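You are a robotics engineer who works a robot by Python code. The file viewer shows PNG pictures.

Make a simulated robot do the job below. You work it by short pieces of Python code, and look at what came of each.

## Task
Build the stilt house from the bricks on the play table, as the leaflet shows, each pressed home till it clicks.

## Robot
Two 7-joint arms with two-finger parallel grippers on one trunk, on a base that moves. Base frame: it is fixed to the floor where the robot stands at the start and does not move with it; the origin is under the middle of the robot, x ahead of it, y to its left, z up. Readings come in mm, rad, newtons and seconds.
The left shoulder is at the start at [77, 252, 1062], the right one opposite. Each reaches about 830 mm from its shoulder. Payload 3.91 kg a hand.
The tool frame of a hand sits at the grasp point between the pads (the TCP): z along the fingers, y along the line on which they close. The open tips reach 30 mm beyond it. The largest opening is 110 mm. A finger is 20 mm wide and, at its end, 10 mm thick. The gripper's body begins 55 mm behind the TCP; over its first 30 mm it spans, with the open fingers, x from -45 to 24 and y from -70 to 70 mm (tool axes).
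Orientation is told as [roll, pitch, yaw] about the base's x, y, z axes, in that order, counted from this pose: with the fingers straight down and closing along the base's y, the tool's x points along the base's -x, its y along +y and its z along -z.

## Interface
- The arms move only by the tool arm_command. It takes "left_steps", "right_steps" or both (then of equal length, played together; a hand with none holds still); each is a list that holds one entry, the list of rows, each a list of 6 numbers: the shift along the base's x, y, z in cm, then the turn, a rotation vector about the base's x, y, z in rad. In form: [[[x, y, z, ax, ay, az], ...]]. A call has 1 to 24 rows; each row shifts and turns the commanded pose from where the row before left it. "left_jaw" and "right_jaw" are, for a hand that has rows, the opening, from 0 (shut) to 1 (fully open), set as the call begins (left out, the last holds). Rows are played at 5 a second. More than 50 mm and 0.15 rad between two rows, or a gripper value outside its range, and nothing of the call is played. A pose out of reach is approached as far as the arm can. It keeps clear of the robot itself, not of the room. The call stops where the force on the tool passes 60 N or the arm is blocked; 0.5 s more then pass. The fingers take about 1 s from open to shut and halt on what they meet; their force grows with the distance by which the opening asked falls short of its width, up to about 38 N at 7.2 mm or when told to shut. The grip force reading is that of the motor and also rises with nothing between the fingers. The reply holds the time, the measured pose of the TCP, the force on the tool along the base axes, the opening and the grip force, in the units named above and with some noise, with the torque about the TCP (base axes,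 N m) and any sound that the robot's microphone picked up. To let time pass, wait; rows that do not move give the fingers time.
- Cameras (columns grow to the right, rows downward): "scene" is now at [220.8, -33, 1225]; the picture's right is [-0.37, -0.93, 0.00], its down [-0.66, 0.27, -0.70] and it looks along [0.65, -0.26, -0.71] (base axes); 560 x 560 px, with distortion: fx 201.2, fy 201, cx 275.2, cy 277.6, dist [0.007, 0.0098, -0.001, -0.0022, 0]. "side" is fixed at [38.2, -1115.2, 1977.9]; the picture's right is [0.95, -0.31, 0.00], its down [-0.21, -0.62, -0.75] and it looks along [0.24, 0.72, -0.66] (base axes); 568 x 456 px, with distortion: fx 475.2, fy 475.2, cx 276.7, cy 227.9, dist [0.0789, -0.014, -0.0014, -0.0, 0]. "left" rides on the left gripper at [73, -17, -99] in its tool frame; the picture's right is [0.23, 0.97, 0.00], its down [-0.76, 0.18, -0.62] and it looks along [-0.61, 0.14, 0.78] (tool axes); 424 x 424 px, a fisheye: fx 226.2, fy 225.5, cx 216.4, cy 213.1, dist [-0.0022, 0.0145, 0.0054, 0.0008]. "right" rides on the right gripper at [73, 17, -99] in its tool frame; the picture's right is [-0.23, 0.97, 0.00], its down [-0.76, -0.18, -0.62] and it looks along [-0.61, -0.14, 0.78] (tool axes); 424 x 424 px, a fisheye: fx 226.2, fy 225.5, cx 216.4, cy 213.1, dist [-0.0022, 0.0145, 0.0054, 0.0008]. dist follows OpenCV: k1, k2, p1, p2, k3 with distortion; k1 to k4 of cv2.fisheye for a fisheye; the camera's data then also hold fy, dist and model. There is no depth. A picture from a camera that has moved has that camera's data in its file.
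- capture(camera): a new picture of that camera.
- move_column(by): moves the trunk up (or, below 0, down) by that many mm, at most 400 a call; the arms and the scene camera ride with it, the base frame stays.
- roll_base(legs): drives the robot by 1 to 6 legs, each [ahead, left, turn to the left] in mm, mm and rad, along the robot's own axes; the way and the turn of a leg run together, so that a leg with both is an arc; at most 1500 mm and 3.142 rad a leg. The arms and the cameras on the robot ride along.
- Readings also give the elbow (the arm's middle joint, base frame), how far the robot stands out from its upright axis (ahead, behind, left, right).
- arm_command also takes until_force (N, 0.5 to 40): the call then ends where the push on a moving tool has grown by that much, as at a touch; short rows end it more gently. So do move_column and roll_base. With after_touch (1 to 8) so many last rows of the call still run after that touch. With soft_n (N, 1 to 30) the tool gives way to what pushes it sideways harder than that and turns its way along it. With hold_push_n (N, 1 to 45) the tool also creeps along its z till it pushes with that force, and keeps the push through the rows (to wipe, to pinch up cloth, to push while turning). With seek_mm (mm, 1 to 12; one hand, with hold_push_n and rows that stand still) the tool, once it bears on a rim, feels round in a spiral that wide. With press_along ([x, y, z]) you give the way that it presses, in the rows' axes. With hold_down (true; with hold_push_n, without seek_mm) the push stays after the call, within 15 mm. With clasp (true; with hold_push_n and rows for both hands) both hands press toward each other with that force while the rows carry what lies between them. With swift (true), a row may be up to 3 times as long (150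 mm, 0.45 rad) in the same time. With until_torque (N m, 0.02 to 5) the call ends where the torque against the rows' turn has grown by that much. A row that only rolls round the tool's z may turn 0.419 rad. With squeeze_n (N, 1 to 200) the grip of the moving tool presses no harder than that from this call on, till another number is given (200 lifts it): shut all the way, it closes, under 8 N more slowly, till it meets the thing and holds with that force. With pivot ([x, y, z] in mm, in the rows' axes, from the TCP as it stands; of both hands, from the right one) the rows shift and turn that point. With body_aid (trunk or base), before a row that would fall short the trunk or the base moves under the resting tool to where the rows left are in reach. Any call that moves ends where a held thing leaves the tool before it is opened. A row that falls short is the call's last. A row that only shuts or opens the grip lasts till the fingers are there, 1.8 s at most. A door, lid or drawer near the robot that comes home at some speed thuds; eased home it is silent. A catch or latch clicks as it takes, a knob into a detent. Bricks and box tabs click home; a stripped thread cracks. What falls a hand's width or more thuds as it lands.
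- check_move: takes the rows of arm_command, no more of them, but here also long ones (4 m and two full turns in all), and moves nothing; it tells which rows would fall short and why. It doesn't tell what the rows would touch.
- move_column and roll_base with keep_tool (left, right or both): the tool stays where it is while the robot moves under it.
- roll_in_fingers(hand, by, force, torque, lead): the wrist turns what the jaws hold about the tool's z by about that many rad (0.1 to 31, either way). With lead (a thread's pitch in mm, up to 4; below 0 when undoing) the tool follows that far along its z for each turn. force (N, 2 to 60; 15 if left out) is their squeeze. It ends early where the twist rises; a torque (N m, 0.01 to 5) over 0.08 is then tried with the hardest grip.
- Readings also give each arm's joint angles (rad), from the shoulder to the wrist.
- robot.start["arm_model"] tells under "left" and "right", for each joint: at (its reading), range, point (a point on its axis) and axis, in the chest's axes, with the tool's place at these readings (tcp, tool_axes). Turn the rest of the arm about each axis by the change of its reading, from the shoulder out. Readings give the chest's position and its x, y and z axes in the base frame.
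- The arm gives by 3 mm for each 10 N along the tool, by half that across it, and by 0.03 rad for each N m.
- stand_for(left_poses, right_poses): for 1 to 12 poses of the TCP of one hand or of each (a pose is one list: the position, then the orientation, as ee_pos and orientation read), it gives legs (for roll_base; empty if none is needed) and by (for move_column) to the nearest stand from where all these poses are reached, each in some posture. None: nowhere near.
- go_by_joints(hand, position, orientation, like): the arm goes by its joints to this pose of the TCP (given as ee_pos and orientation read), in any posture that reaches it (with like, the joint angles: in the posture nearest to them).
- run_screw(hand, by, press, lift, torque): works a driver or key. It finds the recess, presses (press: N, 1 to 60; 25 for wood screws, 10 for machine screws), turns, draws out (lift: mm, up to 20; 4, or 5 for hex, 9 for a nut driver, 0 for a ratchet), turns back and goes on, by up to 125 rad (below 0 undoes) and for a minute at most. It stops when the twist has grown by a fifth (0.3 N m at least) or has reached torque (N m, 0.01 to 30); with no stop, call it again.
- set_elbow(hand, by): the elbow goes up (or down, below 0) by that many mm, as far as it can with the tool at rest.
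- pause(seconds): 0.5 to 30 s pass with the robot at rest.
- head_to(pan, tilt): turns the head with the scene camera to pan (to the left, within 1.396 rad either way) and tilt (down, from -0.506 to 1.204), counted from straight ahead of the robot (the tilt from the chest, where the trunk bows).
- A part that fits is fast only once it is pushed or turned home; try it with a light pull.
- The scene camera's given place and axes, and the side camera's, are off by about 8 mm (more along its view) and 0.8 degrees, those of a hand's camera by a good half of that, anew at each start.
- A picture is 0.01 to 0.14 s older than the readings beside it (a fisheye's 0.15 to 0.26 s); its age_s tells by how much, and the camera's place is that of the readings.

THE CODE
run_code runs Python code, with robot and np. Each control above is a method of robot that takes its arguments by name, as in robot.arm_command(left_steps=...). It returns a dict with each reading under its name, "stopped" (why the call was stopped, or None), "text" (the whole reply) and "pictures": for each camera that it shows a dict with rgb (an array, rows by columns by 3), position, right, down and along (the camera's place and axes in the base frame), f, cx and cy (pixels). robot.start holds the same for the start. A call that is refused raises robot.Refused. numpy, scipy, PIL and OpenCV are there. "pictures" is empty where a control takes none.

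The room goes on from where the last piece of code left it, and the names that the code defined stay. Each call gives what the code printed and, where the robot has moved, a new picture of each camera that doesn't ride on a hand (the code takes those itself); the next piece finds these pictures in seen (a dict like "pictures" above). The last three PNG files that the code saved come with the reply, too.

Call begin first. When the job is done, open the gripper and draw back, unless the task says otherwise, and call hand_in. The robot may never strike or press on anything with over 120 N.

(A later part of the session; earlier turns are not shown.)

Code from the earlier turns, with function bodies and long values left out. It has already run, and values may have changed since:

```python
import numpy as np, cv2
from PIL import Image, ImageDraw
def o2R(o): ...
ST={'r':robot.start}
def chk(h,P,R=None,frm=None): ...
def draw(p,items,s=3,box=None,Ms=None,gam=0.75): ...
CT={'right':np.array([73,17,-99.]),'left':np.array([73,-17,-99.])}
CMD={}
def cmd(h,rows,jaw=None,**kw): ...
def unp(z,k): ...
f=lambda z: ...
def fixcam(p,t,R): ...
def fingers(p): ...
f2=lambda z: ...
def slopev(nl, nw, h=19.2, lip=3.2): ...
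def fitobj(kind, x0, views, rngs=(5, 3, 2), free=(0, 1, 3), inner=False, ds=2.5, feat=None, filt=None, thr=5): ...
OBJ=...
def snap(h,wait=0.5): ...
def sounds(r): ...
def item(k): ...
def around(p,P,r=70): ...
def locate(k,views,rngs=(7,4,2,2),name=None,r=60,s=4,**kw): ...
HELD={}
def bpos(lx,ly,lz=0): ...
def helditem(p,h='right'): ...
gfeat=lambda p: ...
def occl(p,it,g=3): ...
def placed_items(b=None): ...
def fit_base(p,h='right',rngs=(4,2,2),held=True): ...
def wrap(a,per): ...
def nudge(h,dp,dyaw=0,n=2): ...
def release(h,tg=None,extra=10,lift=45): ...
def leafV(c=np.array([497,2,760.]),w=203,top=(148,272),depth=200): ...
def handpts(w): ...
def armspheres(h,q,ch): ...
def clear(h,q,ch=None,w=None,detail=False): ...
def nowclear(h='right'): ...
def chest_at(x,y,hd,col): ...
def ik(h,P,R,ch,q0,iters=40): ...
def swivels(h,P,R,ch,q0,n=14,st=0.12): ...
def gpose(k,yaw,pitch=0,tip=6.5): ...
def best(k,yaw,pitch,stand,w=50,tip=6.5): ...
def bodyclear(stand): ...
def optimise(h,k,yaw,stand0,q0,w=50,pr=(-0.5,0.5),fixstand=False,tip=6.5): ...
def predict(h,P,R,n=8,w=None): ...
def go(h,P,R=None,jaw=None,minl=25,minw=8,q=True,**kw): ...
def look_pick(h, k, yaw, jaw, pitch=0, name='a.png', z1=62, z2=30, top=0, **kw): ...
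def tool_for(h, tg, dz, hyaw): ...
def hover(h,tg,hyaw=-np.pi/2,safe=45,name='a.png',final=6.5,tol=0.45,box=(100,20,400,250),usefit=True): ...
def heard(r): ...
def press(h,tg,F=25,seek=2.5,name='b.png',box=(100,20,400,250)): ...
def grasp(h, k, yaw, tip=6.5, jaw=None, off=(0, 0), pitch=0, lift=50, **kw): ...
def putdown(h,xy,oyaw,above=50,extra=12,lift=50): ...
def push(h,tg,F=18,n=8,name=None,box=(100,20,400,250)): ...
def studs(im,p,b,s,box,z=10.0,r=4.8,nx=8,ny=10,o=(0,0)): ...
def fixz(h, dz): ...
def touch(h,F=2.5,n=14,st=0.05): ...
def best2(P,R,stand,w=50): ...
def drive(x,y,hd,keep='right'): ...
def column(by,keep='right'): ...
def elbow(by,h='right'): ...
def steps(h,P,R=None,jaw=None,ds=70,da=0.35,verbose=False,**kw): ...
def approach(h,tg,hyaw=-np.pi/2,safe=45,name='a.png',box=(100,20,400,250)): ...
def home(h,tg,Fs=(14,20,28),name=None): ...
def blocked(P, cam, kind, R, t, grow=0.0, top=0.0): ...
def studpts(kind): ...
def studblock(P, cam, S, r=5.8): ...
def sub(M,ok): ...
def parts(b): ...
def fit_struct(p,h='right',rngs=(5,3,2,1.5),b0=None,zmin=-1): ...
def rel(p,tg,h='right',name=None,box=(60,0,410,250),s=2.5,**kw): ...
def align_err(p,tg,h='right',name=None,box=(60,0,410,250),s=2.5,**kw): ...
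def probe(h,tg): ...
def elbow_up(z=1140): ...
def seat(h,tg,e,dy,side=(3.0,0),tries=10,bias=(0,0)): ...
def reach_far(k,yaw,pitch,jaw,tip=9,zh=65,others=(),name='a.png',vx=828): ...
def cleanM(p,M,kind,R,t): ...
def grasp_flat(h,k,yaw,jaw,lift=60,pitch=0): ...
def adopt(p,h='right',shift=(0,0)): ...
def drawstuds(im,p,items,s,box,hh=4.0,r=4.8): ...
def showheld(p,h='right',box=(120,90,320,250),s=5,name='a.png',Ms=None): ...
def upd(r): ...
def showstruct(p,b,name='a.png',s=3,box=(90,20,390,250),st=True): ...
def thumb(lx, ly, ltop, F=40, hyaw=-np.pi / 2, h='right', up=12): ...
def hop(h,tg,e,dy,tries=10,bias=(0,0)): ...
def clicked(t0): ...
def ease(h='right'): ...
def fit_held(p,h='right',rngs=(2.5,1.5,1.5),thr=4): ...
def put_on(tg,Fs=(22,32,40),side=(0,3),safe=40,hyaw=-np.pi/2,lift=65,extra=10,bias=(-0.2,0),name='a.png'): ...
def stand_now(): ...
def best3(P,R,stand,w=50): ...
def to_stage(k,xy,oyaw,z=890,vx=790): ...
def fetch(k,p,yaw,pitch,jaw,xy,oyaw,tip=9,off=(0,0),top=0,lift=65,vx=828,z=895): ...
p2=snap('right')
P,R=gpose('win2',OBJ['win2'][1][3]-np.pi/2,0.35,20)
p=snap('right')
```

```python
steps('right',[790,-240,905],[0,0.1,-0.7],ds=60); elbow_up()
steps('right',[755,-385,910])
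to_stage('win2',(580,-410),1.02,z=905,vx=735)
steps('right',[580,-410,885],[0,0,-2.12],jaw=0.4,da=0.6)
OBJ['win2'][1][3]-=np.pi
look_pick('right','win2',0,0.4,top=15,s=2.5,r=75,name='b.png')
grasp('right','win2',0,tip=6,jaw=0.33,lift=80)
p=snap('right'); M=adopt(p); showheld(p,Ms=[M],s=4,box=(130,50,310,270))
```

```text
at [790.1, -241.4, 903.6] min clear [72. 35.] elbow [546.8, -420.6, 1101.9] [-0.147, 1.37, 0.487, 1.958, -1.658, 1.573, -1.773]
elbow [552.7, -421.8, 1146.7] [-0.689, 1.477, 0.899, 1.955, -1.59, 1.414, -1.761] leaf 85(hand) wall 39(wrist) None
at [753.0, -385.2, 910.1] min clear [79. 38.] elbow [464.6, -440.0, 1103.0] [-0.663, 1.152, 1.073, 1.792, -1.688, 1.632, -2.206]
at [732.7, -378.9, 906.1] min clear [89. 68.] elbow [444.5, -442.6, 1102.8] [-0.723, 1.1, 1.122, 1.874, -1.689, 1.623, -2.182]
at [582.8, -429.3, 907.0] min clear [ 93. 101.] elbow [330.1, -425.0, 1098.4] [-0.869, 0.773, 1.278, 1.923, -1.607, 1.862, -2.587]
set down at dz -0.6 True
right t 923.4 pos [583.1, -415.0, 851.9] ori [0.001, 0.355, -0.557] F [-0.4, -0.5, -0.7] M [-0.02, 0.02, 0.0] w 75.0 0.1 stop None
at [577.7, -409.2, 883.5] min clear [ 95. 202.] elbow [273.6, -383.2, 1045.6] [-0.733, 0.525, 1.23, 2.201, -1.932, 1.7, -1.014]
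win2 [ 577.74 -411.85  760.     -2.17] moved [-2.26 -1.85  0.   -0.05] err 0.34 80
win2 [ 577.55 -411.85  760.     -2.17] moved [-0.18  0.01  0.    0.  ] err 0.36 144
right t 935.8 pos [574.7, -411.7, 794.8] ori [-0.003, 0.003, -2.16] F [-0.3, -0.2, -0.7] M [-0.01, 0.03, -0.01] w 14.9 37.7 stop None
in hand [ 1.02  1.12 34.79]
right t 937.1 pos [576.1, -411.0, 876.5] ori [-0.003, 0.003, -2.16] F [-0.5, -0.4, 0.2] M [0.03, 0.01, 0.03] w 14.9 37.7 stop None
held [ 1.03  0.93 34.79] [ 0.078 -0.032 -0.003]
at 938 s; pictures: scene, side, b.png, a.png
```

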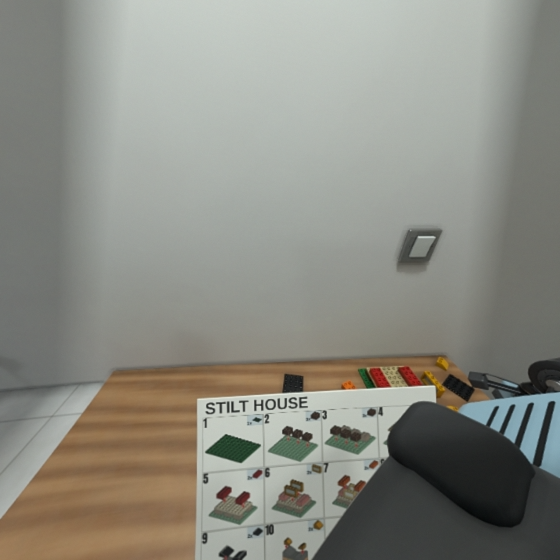

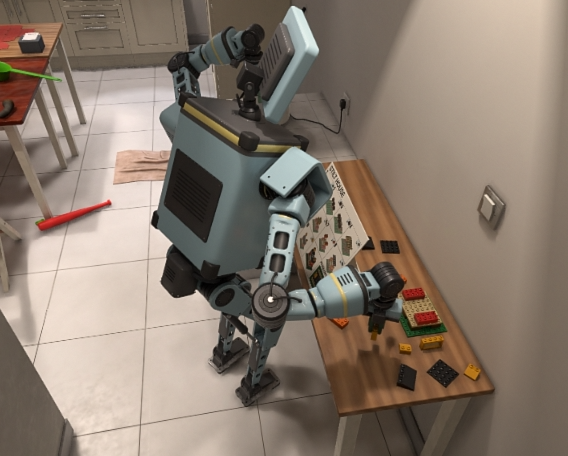

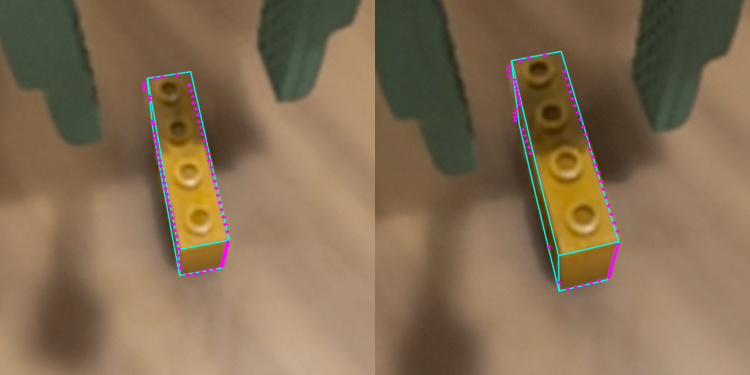

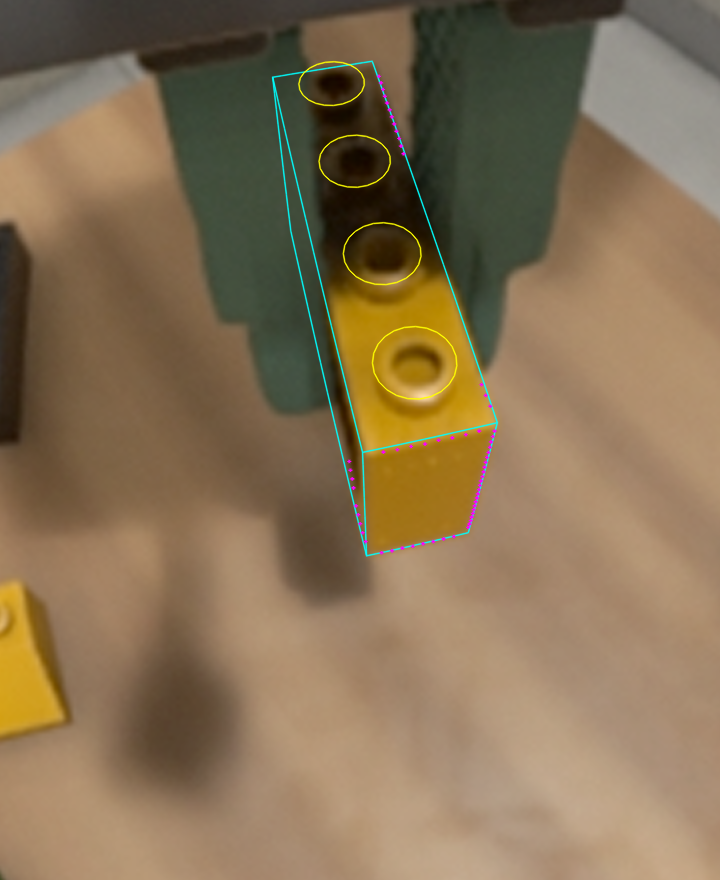

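```python
def approach(h,tg,hyaw=-np.pi/2,safe=45,name='a.png',box=(100,20,400,250),low=13):
    P,R=tool_for(h,tg,safe,hyaw); t=CMD[h][0]
    if t[2]<P[2]-2: go(h,[t[0],t[1],P[2]])
    steps(h,[P[0],P[1],max(P[2],t[2])],R,ds=100,da=0.6)
    go(h,P,R); p=snap(h); e,dy,n=rel(p,tg,h); print('high',e.round(2),round(dy,4),n)
    P,R=tool_for(h,tg,low,hyaw); go(h,P,R,step=12)
    p=snap(h); e,dy=align_err(p,tg,h,name=name,s=2.5,box=box)
    assert np.hypot(*e[:2])<5 and abs(dy)<0.08
    return e,dy
def slot(h,tg,e,dy,level,tries=8,bias=(0,0)):
    for i in range(tries):
        assert np.hypot(*e[:2])<5 and abs(dy)<0.05
        g=1.0 if i==0 else 0.65
        nudge(h,[0,0,2.0],n=1); nudge(h,[g*(e[0]-bias[0]),g*(e[1]-bias[1]),0],g*dy,n=1)
        e,dy,r=probe(h,tg)
        if e[2]>-level+1.5: return True,e,dy
    return False,e,dy
HELD['right']['t'][2]=35.8
tg=('win',24,0,32,np.pi/2)
e,dy=approach('right',tg,safe=50,low=30)
nudge('right',[e[0],e[1]+1.7,e[2]+22.5],dy)
e,dy,r=probe('right',tg)
```

```text
at [799.3, -345.8, 879.4] min clear [94. 25.] elbow [501.6, -434.0, 1093.7] [-0.421, 1.25, 0.744, 1.791, -1.812, 1.511, -1.04]
high [ -0.73   0.54 -51.28] 0.0027 b[ 775.49  -341.605  759.254   -0.148] res 0.22 n399 sd[0.07 0.06 0.16] held[-0.063 -0.066 -0.001]
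err [ -0.08   0.13 -30.47] 0.0015 b[ 774.93  -341.409  759.386   -0.149] res 0.27 n379 sd[0.07 0.06 0.15] held[ 0.012  0.108 -0.001]
touch True err [  1.77  -1.1  -18.99] 0.0036 b[ 775.212 -340.424  759.341   -0.145] res 0.30 n371 sd[0.08 0.05 0.15] held[ 0.007 -0.002  0.   ]
at 947 s; pictures: scene, side, a.png
```

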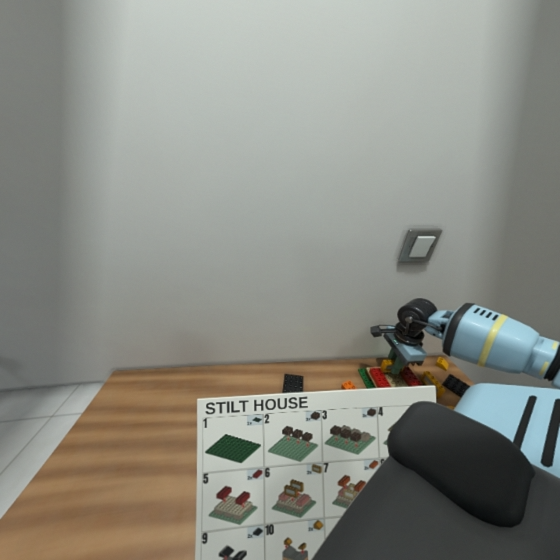

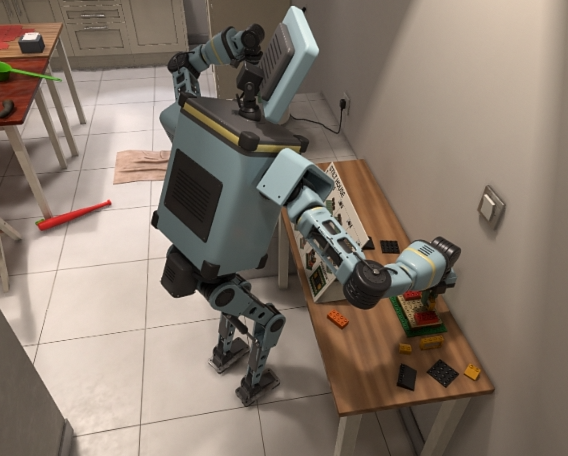

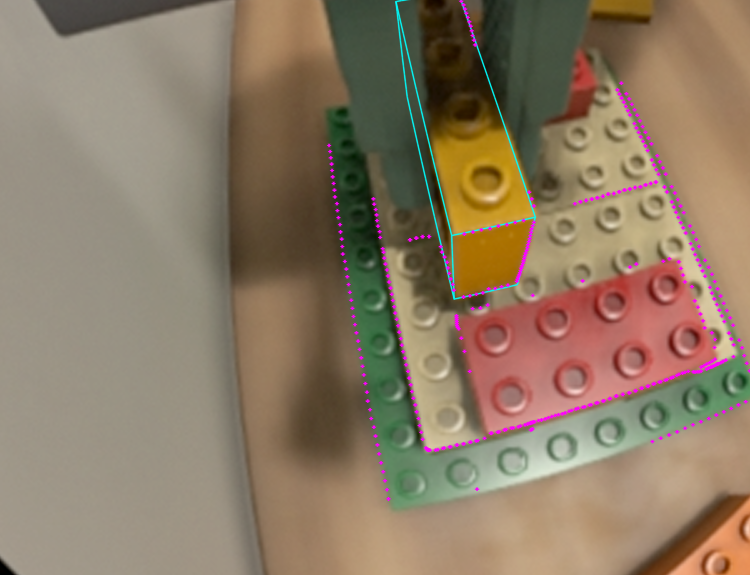

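```python
_fit_held=fit_held
def fit_held(p,h='right',**kw):
    H=HELD[h]
    if H.get('freeze'): return np.zeros(3),(p['tR']@H['R'],p['tR']@H['t']+p['tp']),dict(m=np.zeros((0,2)))
    return _fit_held(p,h,**kw)
HELD['right']['freeze']=True
ok,e,dy=slot('right',tg,e,dy,19.2); print(ok)
```

```text
touch True err [ -0.41   1.17 -18.96] 0.0049 b[ 774.9   -340.636  758.655   -0.145] res 0.30 n361 sd[0.08 0.05 0.14] held[0. 0. 0.] 
touch True err [  0.18  -0.63 -19.06] -0.0049 b[ 775.841 -340.507  759.117   -0.146] res 0.27 n386 sd[0.07 0.05 0.14] held[0. 0. 0.] 
touch False err [ -0.73   0.05 -14.8 ] -0.0033 b[ 775.    -340.504  758.614   -0.146] res 0.26 n348 sd[0.08 0.05 0.14] held[0. 0. 0.] 
True
at 959 s; pictures: scene, side
```

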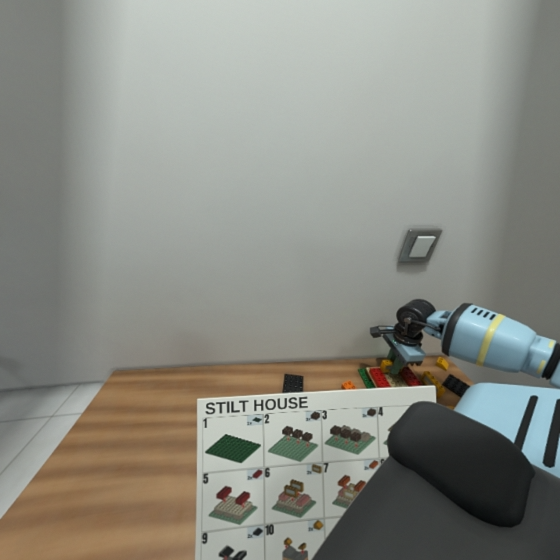

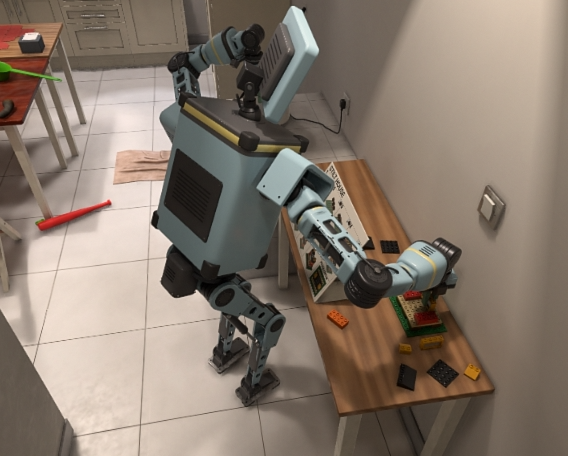

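```python
r=cmd('right',[[e[0]/10/7*0.6,0,-0.1,0,0,0]]*7,until_force=3); print(r['stopped'])
e,dy,r=probe('right',tg)
ok=e[2]>-3.7
if not ok: ok,e,dy=hop('right',tg,e,dy,tries=6,bias=(-0.2,0))
print(ok)
if ok:
    t0=ST['r']['time']; ok,e=home('right',tg,(14,22,30),name='a.png')
    if clicked(t0) and abs(e[2])<1: ease(); release('right',tg,lift=65)
```

```text
None
touch True err [ 0.64 -0.11 -3.84] -0.0037 b[ 775.611 -339.7    758.525   -0.145] res 0.29 n333 sd[0.08 0.05 0.15] held[0. 0. 0.] 
touch True err [-0.5   0.38 -3.24] 0.0008 b[ 774.94  -340.615  758.261   -0.149] res 0.33 n327 sd[0.09 0.05 0.17] held[0. 0. 0.] 
True
   >> 968.6 heard: click
right t 968.6 pos [799.2, -345.2, 827.8] ori [-0.001, -0.001, -1.718] F [-3.4, -3.3, 13.3] M [0.03, 0.07, -0.04] w 14.9 38.2 stop None
['heard: click'] [-2.18, -2.16, 10.79]
err [-0.46  0.37  0.36] 0.0017 b[ 775.946 -340.522  759.717   -0.148] res 0.29 n335 sd[0.08 0.05 0.14] held[0. 0. 0.]
right t 973.1 pos [798.6, -344.2, 891.6] ori [0.001, -0.001, -1.718] F [0.4, -0.5, -0.4] M [0.02, 0.0, 0.0] w 24.7 0.1 stop None
at 973 s; pictures: scene, side, a.png
```

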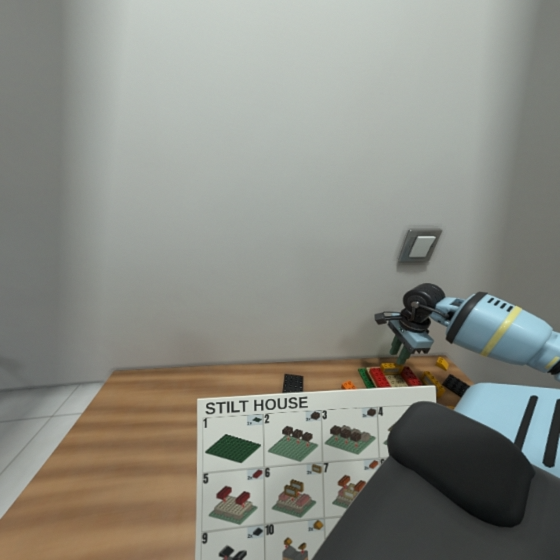

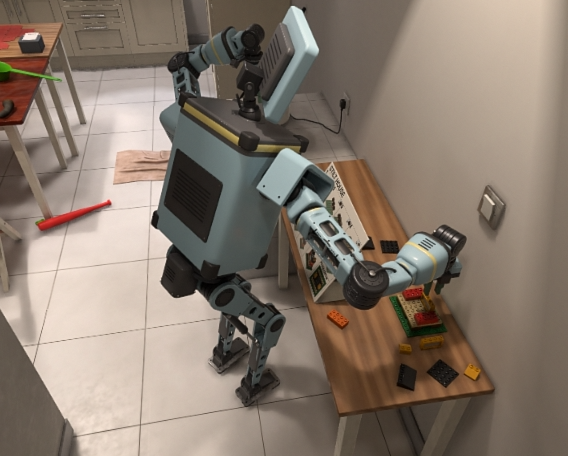

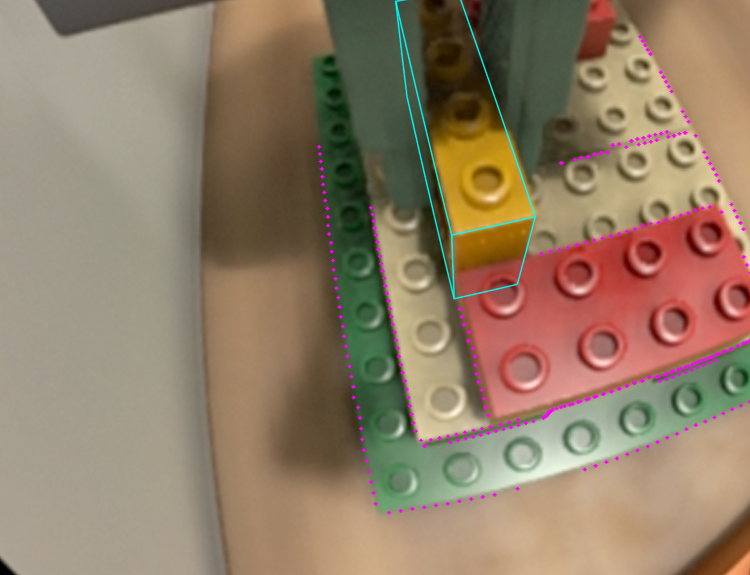

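```python
steps('right',[750,-455,895],[0,0,-0.8],jaw=0.4)
print(chk('right',[747,-459,870],[0,0,-0.13]))
print(best3(*gpose('win1',-0.13),stand_now(),40))
```

```text
at [749.7, -454.2, 893.9] min clear [129.  31.] elbow [441.8, -437.3, 1077.6] [-0.564, 1.058, 1.061, 1.665, -1.841, 1.618, -2.307]
every row is in reach
([(1076, 'leaf 154(upper) wall 68(wrist)'), (1148, 'leaf 159(upper) wall 68(wrist)'), (1149, 'leaf 159(upper) wall 68(wrist)')], array([-1.12,  1.29,  0.97,  1.53, -1.56,  1.02, -2.95]))
at 976 s; pictures: scene, side
```

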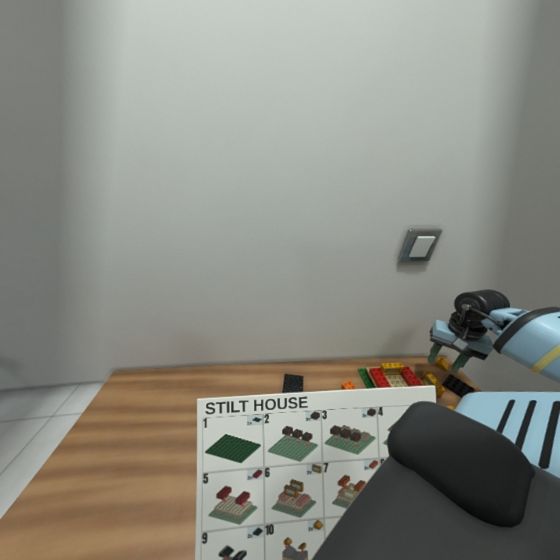

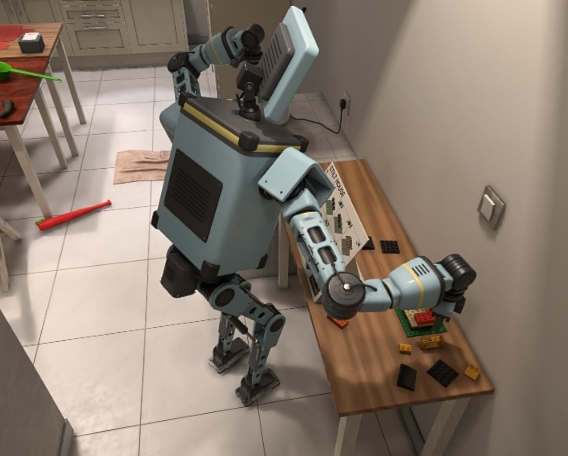

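```python
look_pick('right','win1',0,0.36,top=15,s=2.2,r=75,name='b.png')
grasp('right','win1',0,tip=6.5,jaw=0.31,lift=100)
p=snap('right'); M=adopt(p)
tg=('win',-24,0,32,np.pi/2)
e,dy=approach('right',tg,safe=58,low=30)
nudge('right',[e[0],e[1]+1.7,e[2]+22.5],dy)
e,dy,r=probe('right',tg)
```

```text
win1 [ 747.58 -459.32  760.     -0.14] moved [ 0.9  -0.57  0.   -0.01] err 0.24 85
win1 [ 747.53 -459.24  760.     -0.14] moved [-0.06  0.08  0.   -0.  ] err 0.29 162
right t 984.4 pos [747.0, -459.2, 797.0] ori [0.001, 0.001, -0.145] F [0.1, 0.3, -0.2] M [0.0, -0.01, 0.01] w 14.3 38.2 stop None
in hand [-0.08  0.46 36.76]
right t 985.7 pos [747.2, -461.3, 895.0] ori [0.001, 0.001, -0.145] F [-0.3, -0.5, -0.4] M [-0.01, -0.01, -0.01] w 14.3 38.7 stop None
held [-0.31  0.86 36.76] [ 0.231 -0.026  0.002]
at [750.0, -333.1, 895.7] min clear [89. 65.] elbow [457.9, -433.0, 1068.0] [-0.456, 1.082, 0.888, 1.998, -1.869, 1.663, -1.002]
high [  0.89  -1.94 -60.96] -0.001 b[ 776.048 -341.094  758.181   -0.146] res 0.27 n517 sd[0.05 0.06 0.17] held[0.04  0.058 0.001]
err [  0.8   -0.99 -31.26] 0.0001 b[ 776.41  -341.131  758.542   -0.145] res 0.29 n529 sd[0.04 0.06 0.13] held[ 0.062 -0.027  0.   ]
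touch True err [ -0.04  -1.68 -20.45] -0.0008 b[ 775.789 -340.272  759.025   -0.145] res 0.29 n495 sd[0.04 0.06 0.13] held[-0.029 -0.398  0.001]
at 997 s; pictures: scene, side, b.png, a.png
```

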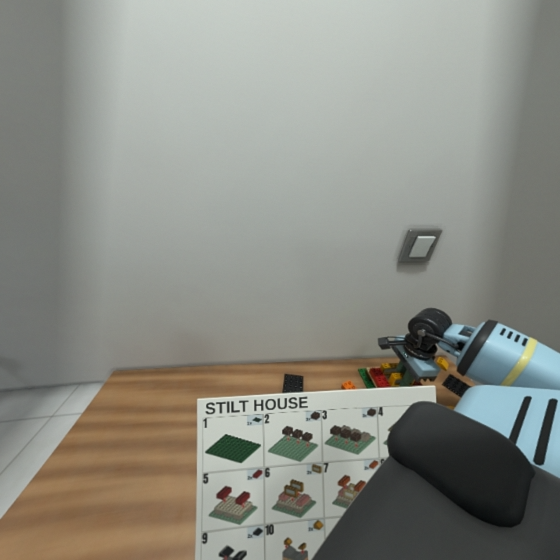

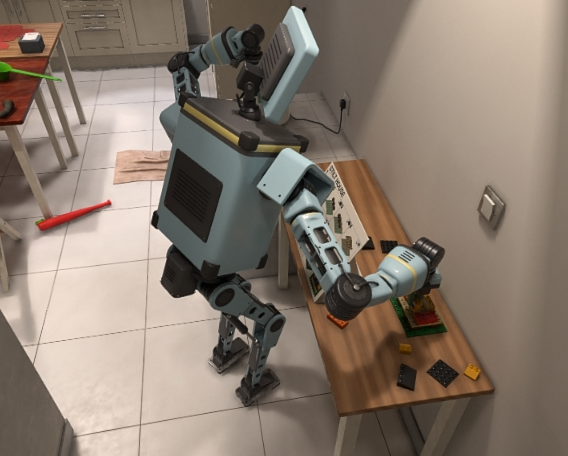

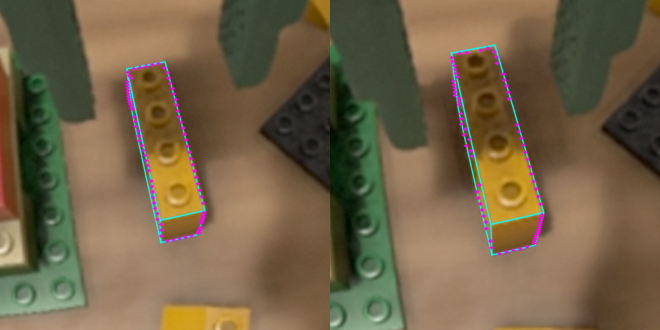

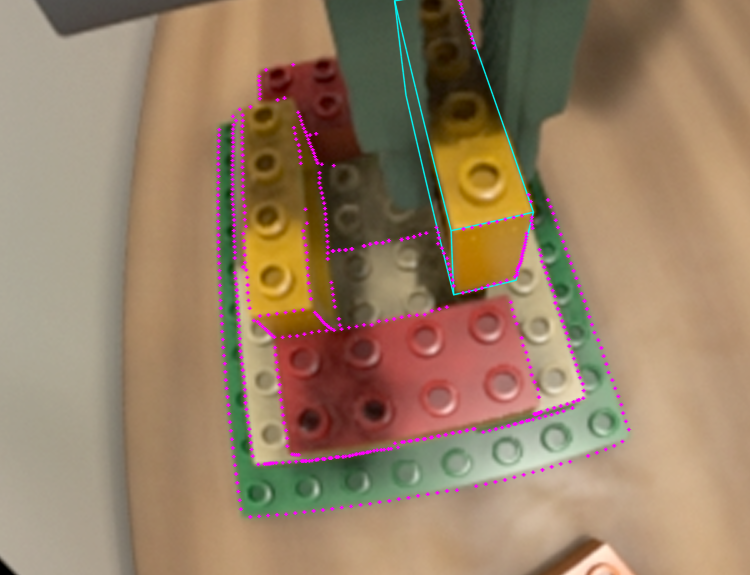

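```python
H=HELD['right']; v=H['t']+np.array([32,0,0])-CT['right']; H['t']=H['t']+v/v[2]*1.3; H['freeze']=True
e,dy=align_err(snap('right'),tg)
ok,e,dy=slot('right',tg,e,dy,19.2); print(ok)
if ok:
    n=int(max(1,-e[2]-7.5)); r=cmd('right',[[e[0]/10/n*0.6,0,-0.1,0,0,0]]*n,until_force=3); print(r['stopped'])
    e,dy,r=probe('right',tg)
    ok=e[2]>-3.5 and abs(e[0])<0.8
    if not ok: ok,e,dy=hop('right',tg,e,dy,tries=6,bias=(-0.3,0))
    print(ok)
    if ok:
        t0=ST['r']['time']; ok,e=home('right',tg,(14,22,30))
        if clicked(t0) and abs(e[2])<1: ease(); release('right',tg,lift=70)
```

```text
err [  0.13  -1.73 -19.15] 0.0006 b[ 775.814 -340.292  759.051   -0.145] res 0.29 n493 sd[0.04 0.06 0.13] held[0. 0. 0.]
touch False err [ -0.2   -0.14 -13.85] -0.0002 b[ 775.861 -340.677  759.253   -0.145] res 0.30 n476 sd[0.04 0.06 0.12] held[0. 0. 0.] 
True
None
touch True err [-0.35  0.13 -2.86] 0.0006 b[ 776.298 -341.249  759.11    -0.145] res 0.32 n475 sd[0.04 0.05 0.12] held[0. 0. 0.] 
True
   >> 1009.3 heard: click
right t 1009.3 pos [751.9, -336.0, 828.8] ori [0.004, -0.002, -1.718] F [-4.3, -2.1, 13.5] M [0.0, 0.08, -0.01] w 14.3 38.0 stop None
['heard: click'] [-2.54, -1.68, 10.92]
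err [-0.37  0.09  0.29] 0.0003 b[ 776.129 -340.862  758.687   -0.145] res 0.31 n467 sd[0.04 0.05 0.1 ] held[0. 0. 0.]
right t 1013.8 pos [752.2, -335.3, 896.9] ori [0.004, 0.0, -1.718] F [0.2, -0.2, -0.7] M [-0.01, -0.04, -0.01] w 24.2 0.0 stop None
at 1014 s; pictures: scene, side
```

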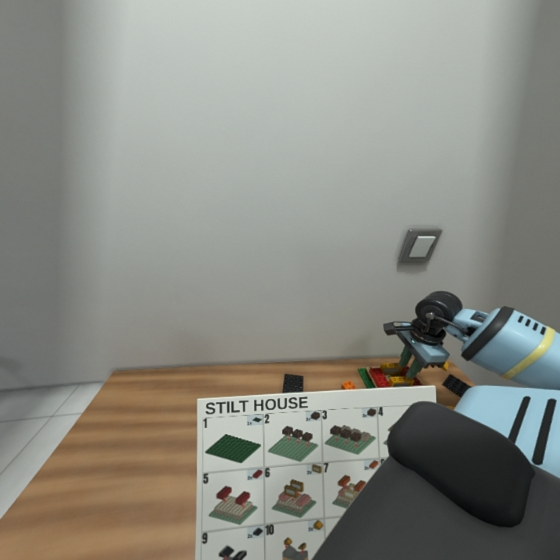

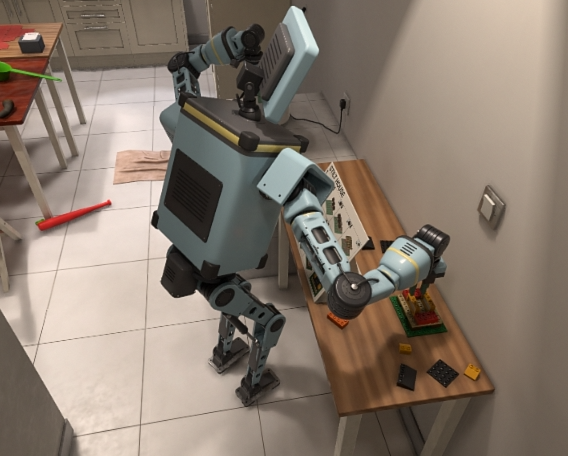

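```python
def approach(h,tg,hyaw=-np.pi/2,safe=45,name='a.png',box=(100,20,400,250),low=13,off=(0,0)):
    off=np.array([off[0],off[1],0.])
    P,R=tool_for(h,tg,safe,hyaw); P=P+off; t=CMD[h][0]
    if t[2]<P[2]-2: go(h,[t[0],t[1],P[2]])
    steps(h,[P[0],P[1],max(P[2],t[2])],R,ds=100,da=0.6)
    go(h,P,R); p=snap(h); e,dy,n=rel(p,tg,h); print('high',e.round(2),round(dy,4),n)
    P,R=tool_for(h,tg,low,hyaw); go(h,P+off,R,step=5,until_force=4)
    p=snap(h); e,dy=align_err(p,tg,h,name=name,s=2.5,box=box)
    assert np.hypot(*(e+off)[:2])<5 and abs(dy)<0.08
    return e,dy
def put_on(tg,Fs=(22,32,40),side=(0,3),safe=40,hyaw=-np.pi/2,lift=65,extra=10,bias=(-0.2,0),name='a.png',off=(0,0)):
    e,dy=approach('right',tg,hyaw=hyaw,safe=safe,name=name,off=off)
    ok,e,dy=seat('right',tg,e,dy,side=side,bias=bias,tries=7)
    if not ok: print('NOT SEATED'); align_err(snap('right'),tg,name='b.png'); return False
    t0=ST['r']['time']; ok,e=home('right',tg,Fs)
    if clicked(t0) and abs(e[2])<1.0: ease(); release('right',tg,lift=lift,extra=extra); return True
    align_err(snap('right'),tg,name='b.png'); return False
steps('right',[780,-320,905],[0,0,-1.36],jaw=0.78); elbow_up(1160)
steps('right',[778,-205,900],ds=50); elbow_up(1190)
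look_pick('right','or2',-np.pi/2,0.78,s=2.2,r=75,name='b.png'); print(nowclear())
grasp('right','or2',-np.pi/2,jaw=0.75,lift=105); print(nowclear())
p=snap('right'); M=adopt(p)
```

```text
at [780.9, -319.3, 904.5] min clear [92. 42.] elbow [495.5, -434.3, 1090.2] [-0.431, 1.213, 0.827, 1.929, -1.808, 1.616, -1.314]
elbow [500.4, -438.1, 1160.7] [-0.988, 1.333, 1.155, 1.911, -1.691, 1.379, -1.276] leaf 106(fore) wall 42(hand) None
at [778.0, -204.7, 900.6] min clear [59. 50.] elbow [565.8, -418.3, 1154.9] [-0.848, 1.525, 1.026, 2.107, -1.705, 1.381, -0.894]
elbow [568.6, -419.2, 1157.4] [-0.876, 1.531, 1.033, 2.1, -1.707, 1.367, -0.894] leaf 60(fore) wall 61(hand) None
or2 [ 776.21 -204.25  760.      0.22] moved [ 0.84 -0.69  0.    0.01] err 0.25 84
or2 [ 776.31 -204.    760.      0.22] moved [ 0.1   0.25  0.   -0.  ] err 0.28 167
leaf 40(fore) wall 63(hand)
    leaf 40(fore) wall 63(hand) [-0.972, 1.618, 0.874, 2.021, -1.794, 1.114, -0.859] [592.7, -407.5, 1157.0]
right t 1027.5 pos [775.4, -202.9, 798.2] ori [-0.002, 0.003, -1.35] F [-0.4, 0.1, -1.0] M [-0.03, 0.01, 0.0] w 62.3 38.0 stop None
in hand [-0.13  0.54 37.19]
right t 1028.8 pos [776.1, -204.4, 903.3] ori [0.0, 0.005, -1.35] F [0.1, -1.3, -0.5] M [0.03, 0.01, 0.02] w 62.3 38.1 stop None
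leaf 60(fore) wall 63(hand)
held [-0.02  0.85 37.19] [-0.023  0.106  0.   ]
at 1029 s; pictures: scene, side, b.png
```

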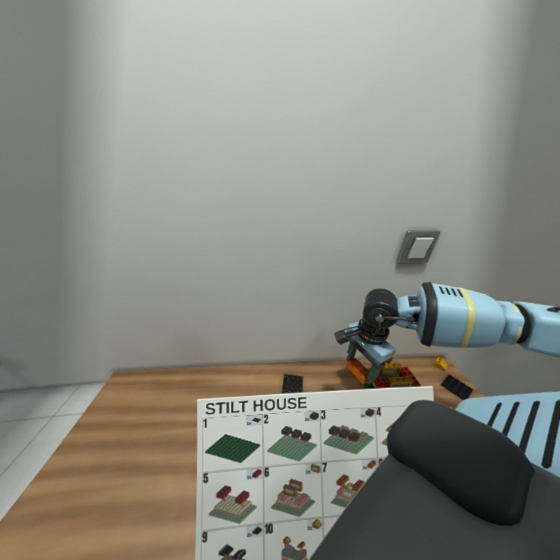

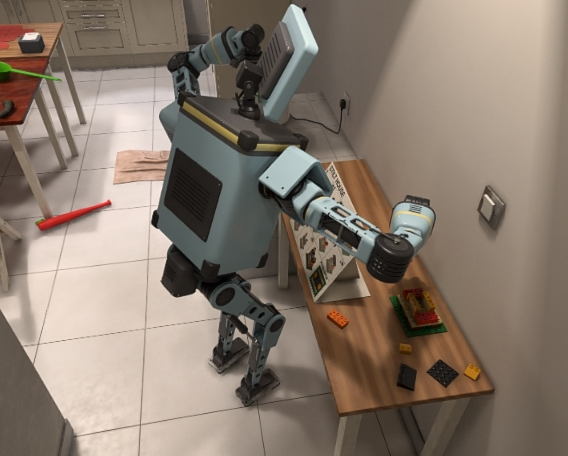

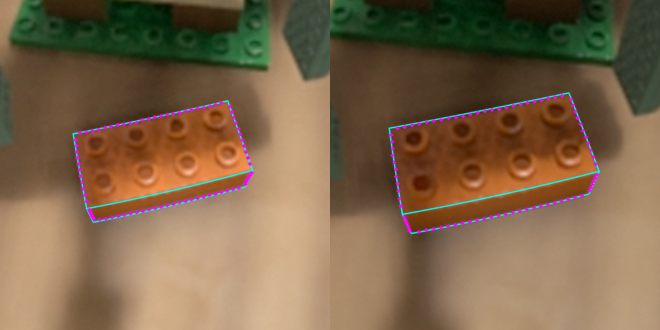

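```python
HELD['right']['freeze']=True
tg=('b24',0,48,51.2,0)
put_on(tg,off=(0,3.5),side=(0,3),safe=45,bias=(-0.2,-0.1),lift=55)
```

```text
at [782.9, -290.4, 901.8] min clear [86. 48.] elbow [512.0, -436.1, 1127.0] [-0.627, 1.321, 0.888, 1.969, -1.749, 1.475, -0.84]
high [ -1.26  -2.41 -46.83] -0.0044 b[ 776.032 -340.377  758.392   -0.148] res 0.28 n380 sd[0.09 0.09 0.24] held[0. 0. 0.]
err [  1.49  -4.28 -14.61] 0.0042 b[ 776.57  -341.041  758.903   -0.146] res 0.23 n336 sd[0.08 0.09 0.24] held[0. 0. 0.]
touch True err [-0.85 -2.27 -5.28] -0.0043 b[ 776.105 -340.682  759.815   -0.148] res 0.25 n350 sd[0.08 0.09 0.26] held[0. 0. 0.] 
touch True err [ 0.71 -0.29 -4.26] 0.0042 b[ 776.948 -340.906  759.641   -0.148] res 0.29 n339 sd[0.09 0.09 0.28] held[0. 0. 0.] 
touch True err [-0.33 -0.01 -3.44] -0.0007 b[ 775.716 -340.752  759.795   -0.152] res 0.27 n350 sd[0.08 0.09 0.27] held[0. 0. 0.] 
right t 1044.9 pos [783.8, -292.4, 850.9] ori [0.004, -0.003, -1.721] F [-3.6, -3.5, 21.5] M [-0.19, 0.12, 0.02] w 62.3 38.0 stop None
[] [-3.19, -3.47, 18.65]
err [-0.48 -0.14 -2.8 ] 0.0 b[ 776.913 -341.126  759.587   -0.151] res 0.27 n367 sd[0.08 0.08 0.24] held[0. 0. 0.]
   >> 1047.0 heard: click
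right t 1047.0 pos [783.0, -292.7, 849.0] ori [-0.002, -0.004, -1.72] F [-6.6, -7.8, 30.6] M [0.03, 0.32, 0.02] w 62.3 37.8 stop None
['heard: click'] [-5.26, -6.61, 29.13]
err [-0.45 -0.24 -0.32] 0.0 b[ 776.207 -340.763  758.993   -0.149] res 0.26 n375 sd[0.08 0.08 0.24] held[0. 0. 0.]
right t 1051.5 pos [781.7, -291.6, 904.4] ori [0.0, -0.001, -1.722] F [0.0, 0.6, -0.2] M [-0.03, -0.03, 0.02] w 72.2 0.0 stop None
at 1051 s; pictures: scene, side, a.png
```

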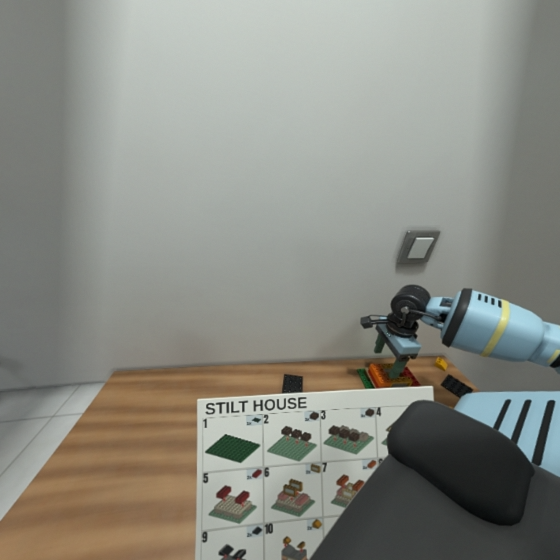

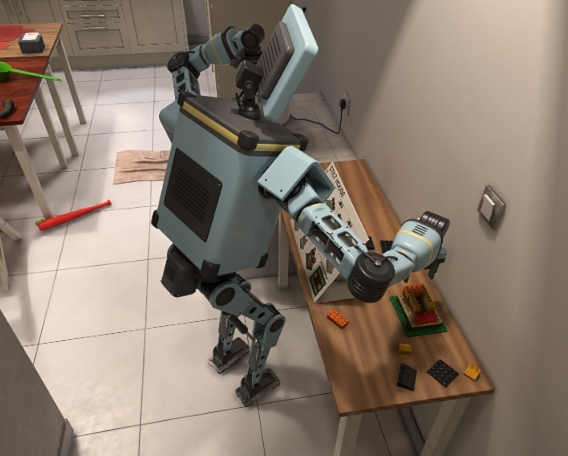

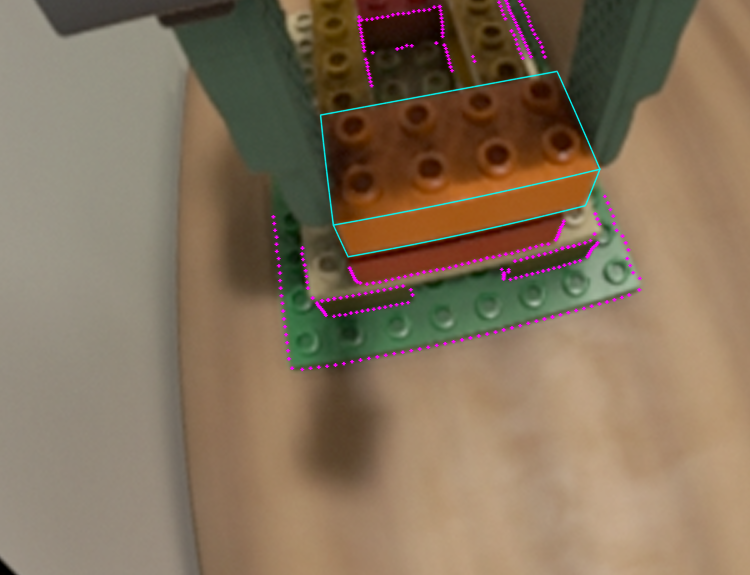

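```python
def reach_far(k,yaw,pitch,jaw,tip=9,zh=65,others=(),name='a.png',vx=828,zv=905,Rv=None):
    P,R=gpose(k,OBJ[k][1][3]+yaw,pitch,tip); Rv=R if Rv is None else Rv
    steps('right',[vx-15,-310,zv],Rv,jaw=jaw); elbow_up()
    steps('right',[vx,-225,zv],Rv); elbow_up()
    steps('right',P+[0,0,zh],R,ds=60)
    p=snap('right')
    for kk in (k,)+tuple(others): locate(kk,[p])
    Image.fromarray(draw(p,[item(kk) for kk in (k,)+tuple(others)],2.0,(40,0,400,250))).save(name)
    return p
p=reach_far('bs2',0,0.25,0.78,tip=5.5,others=('bp2',),vx=790,zv=910,Rv=o2R([0,0.1,-0.7]))
```

```text
at [776.0, -309.1, 909.3] min clear [79. 37.] elbow [501.9, -434.9, 1119.3] [-0.585, 1.288, 0.895, 1.887, -1.66, 1.555, -1.969]
elbow [512.5, -440.0, 1158.3] [-0.902, 1.356, 1.073, 1.868, -1.599, 1.424, -1.962] leaf 79(hand) wall 38(wrist) None
at [788.5, -222.4, 909.2] min clear [77. 42.] elbow [565.9, -417.8, 1172.1] [-0.885, 1.543, 1.0, 1.958, -1.578, 1.344, -1.703]
at [777.2, 4.7, 861.8] min clear [51. 48.] elbow [732.2, -247.5, 1213.4] [-0.925, 2.286, 0.822, 1.857, -1.262, 1.014, -1.733]
bs2 [772.02   7.   760.    -0.27] moved [ 0.72  0.72  0.   -0.01] err 0.31 98
bp2 [843.98 -36.06 760.    -0.35] moved [ 0.98 -1.06  0.   -0.  ] err 0.1 60
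at 1062 s; pictures: scene, side, a.png
```

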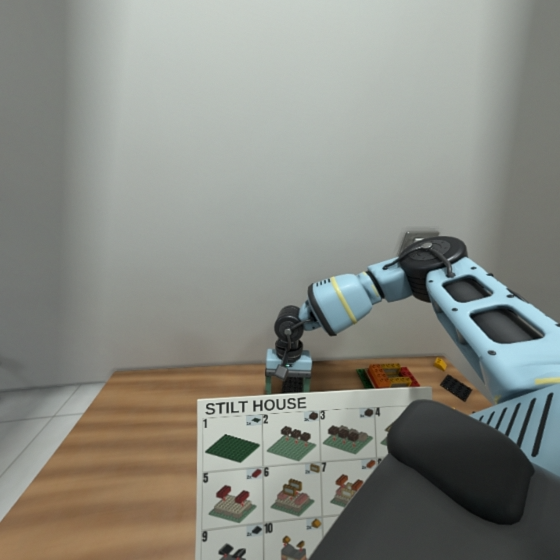

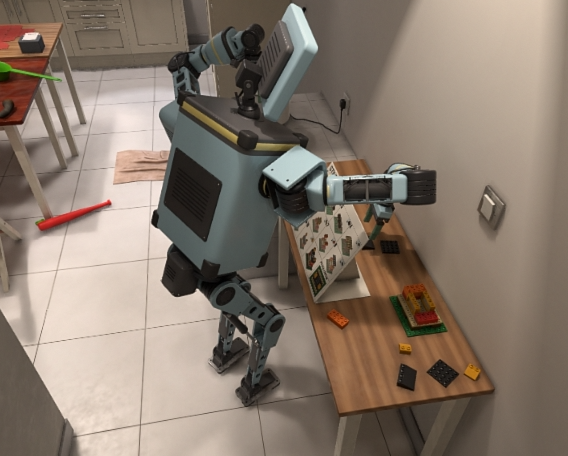

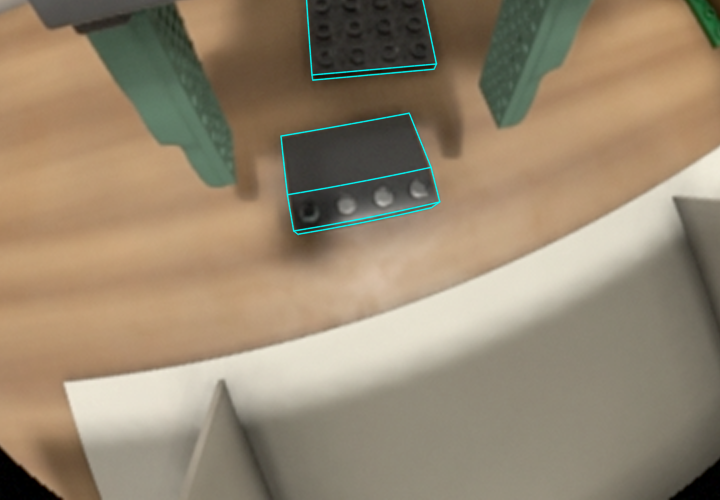

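```python
grasp('right','bs2',0,tip=5.5,pitch=0.25,off=(-6,1.5),jaw=0.75,lift=65); print(nowclear())
steps('right',[790,-230,915],[0,0.1,-0.75],ds=60); elbow_up()
steps('right',[755,-385,920])
to_stage('bs2',(487,-485),-0.9,z=915,vx=735)
steps('right',[700,-410,915],[0,0,-0.75],ds=90)
p=reach_far('bp2',0,0,0.78,tip=0,vx=800,zv=910,zh=60,Rv=o2R([0,0,-0.7]))
```

```text
right t 1067.9 pos [772.5, 6.9, 793.1] ori [-0.003, 0.253, -0.269] F [-0.9, 1.2, 0.7] M [-0.01, 0.02, 0.0] w 62.7 37.9 stop None
in hand [-7.56  0.6  33.22]
right t 1069.2 pos [771.2, 5.4, 858.4] ori [-0.003, 0.253, -0.269] F [1.1, -0.6, -0.4] M [-0.02, 0.0, 0.0] w 62.7 38.0 stop None
leaf 45(hand) wall 55(fore)
at [788.3, -230.3, 916.6] min clear [48. 45.] elbow [557.7, -425.8, 1145.1] [-0.391, 1.464, 0.634, 1.976, -1.609, 1.466, -1.679]
at [754.5, -385.1, 921.7] min clear [75. 39.] elbow [467.1, -431.4, 1068.8] [-0.429, 1.096, 1.007, 1.803, -1.77, 1.794, -2.169]
at [734.4, -380.8, 915.9] min clear [89. 66.] elbow [445.0, -435.8, 1072.2] [-0.524, 1.054, 1.054, 1.873, -1.761, 1.758, -2.15]
at [486.3, -500.0, 915.6] min clear [ 97. 121.] elbow [245.1, -383.7, 1095.3] [-0.913, 0.485, 1.429, 1.845, -1.67, 1.822, -2.644]
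set down at dz -0.5 True
right t 1088.5 pos [485.9, -485.9, 844.2] ori [-0.001, 0.244, -0.896] F [-1.0, -0.1, -0.7] M [-0.03, -0.01, 0.0] w 75.1 0.0 stop None
at [699.2, -410.6, 913.6] min clear [ 93. 109.] elbow [390.4, -434.7, 1074.1] [-0.698, 0.932, 1.225, 1.967, -1.799, 1.691, -2.215]
at [784.4, -311.0, 910.2] min clear [74. 40.] elbow [503.6, -437.7, 1107.9] [-0.6, 1.283, 0.974, 1.944, -1.733, 1.564, -1.918]
elbow [505.1, -441.1, 1145.3] [-0.908, 1.337, 1.155, 1.932, -1.684, 1.436, -1.904] leaf 78(hand) wall 42(wrist) None
at [797.3, -225.6, 909.6] min clear [77. 49.] elbow [562.4, -417.5, 1150.4] [-0.88, 1.51, 1.115, 2.03, -1.669, 1.407, -1.651]
at [842.8, -37.0, 849.2] min clear [75. 34.] elbow [722.1, -267.2, 1204.6] [-0.866, 2.22, 0.789, 1.827, -1.529, 0.995, -1.585]
bp2 [843.11 -36.49 760.    -0.35] moved [-0.86 -0.42  0.   -0.  ] err 0.24 99
at 1102 s; pictures: scene, side, a.png
```

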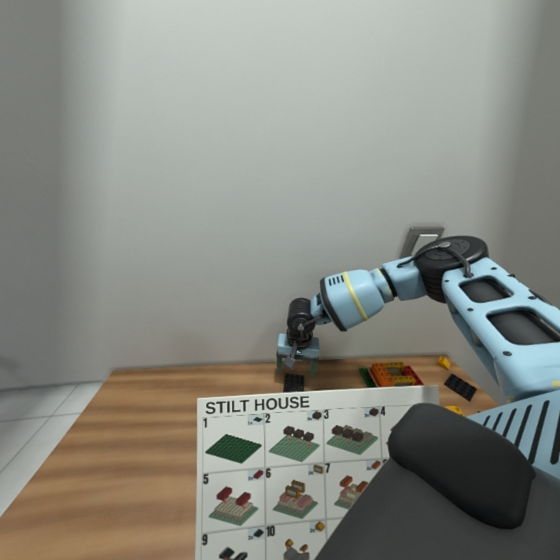

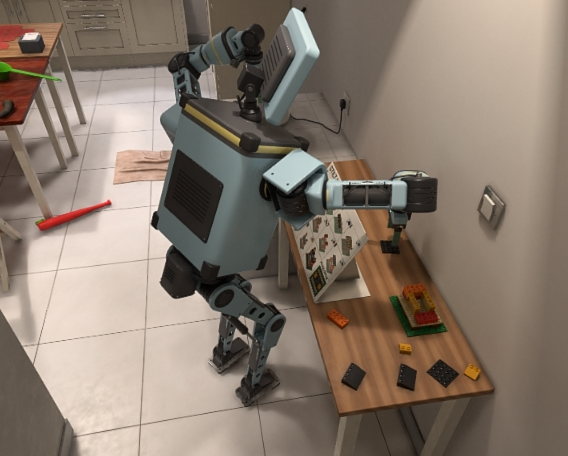

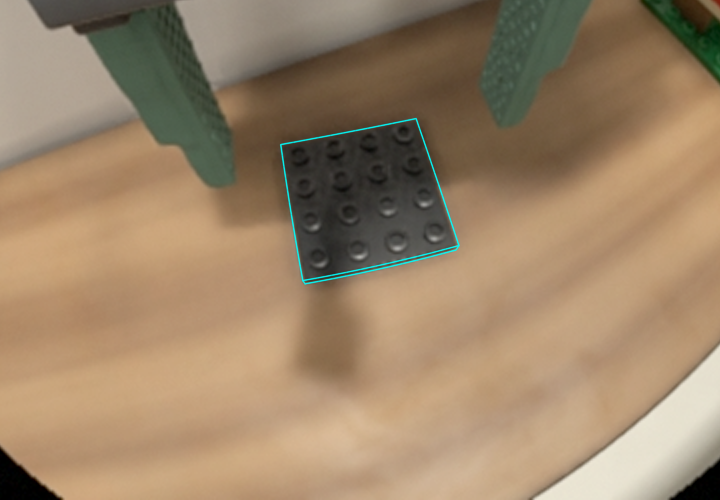

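```python
grasp_flat('right','bp2',0,0.76,lift=65)
steps('right',[800,-230,910],[0,0,-0.7],ds=60); elbow_up()
steps('right',[770,-390,915])
to_stage('bp2',(590,-390),-0.6,z=910,vx=740)
steps('right',[600,-420,930],[0,0,-1.2])
drive(240,60,0.26); drive(200,25,0.14)
```

```text
table touch True dz -0.3
rest force [-0.16, -0.32, 0.38]
right t 1109.2 pos [842.7, -36.7, 789.7] ori [0.003, 0.0, -0.357] F [0.0, -0.3, 0.0] M [-0.02, 0.04, -0.02] w 62.4 38.2 stop None
in hand [ 0.1   0.09 30.36]
right t 1110.7 pos [843.0, -36.5, 855.1] ori [0.003, 0.0, -0.357] F [-0.4, 0.4, 0.0] M [-0.02, -0.01, -0.01] w 62.4 38.4 stop None
at [798.8, -231.2, 909.8] min clear [76. 36.] elbow [558.8, -423.7, 1139.5] [-0.365, 1.473, 0.632, 2.016, -1.703, 1.466, -1.674]
at [769.2, -390.7, 914.7] min clear [76. 43.] elbow [467.8, -435.2, 1071.1] [-0.452, 1.11, 0.99, 1.813, -1.843, 1.703, -2.211]
at [739.2, -381.5, 910.1] min clear [81. 77.] elbow [437.2, -430.0, 1058.6] [-0.487, 1.018, 1.031, 1.932, -1.869, 1.733, -2.185]
at [589.6, -405.2, 910.1] min clear [ 71. 123.] elbow [287.8, -395.4, 1055.2] [-0.756, 0.578, 1.309, 2.222, -1.862, 1.737, -2.48]
set down at dz -0.5 True
right t 1128.8 pos [587.7, -389.7, 841.2] ori [-0.001, -0.007, -0.601] F [-0.3, -0.2, -0.1] M [0.01, 0.0, -0.01] w 74.6 0.0 stop None
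at [601.6, -420.8, 931.5] min clear [ 87. 205.] elbow [295.7, -405.3, 1071.2] [-0.789, 0.637, 1.382, 2.162, -1.792, 1.752, -1.892]
[240.4, 62.9, 0.262] None [601.1, -420.5, 931.3] leaf 92(hand) wall 206(hand) [-0.693, 0.986, 1.185, 2.169, -1.768, 1.716, -1.627] [301.9, -485.3, 1082.8] | left [517.7, 477.4, 1175.8] leaf 296(hand) wall 430(wrist) []
[203.8, 20.6, 0.137] None [603.2, -420.1, 930.4] leaf 89(hand) wall 203(hand) [-0.609, 1.412, 0.949, 2.093, -1.682, 1.541, -1.407] [327.8, -549.4, 1136.1] | left [526.8, 403.3, 1175.5] leaf 244(hand) wall 410(wrist) []
at 1135 s; pictures: scene, side
```

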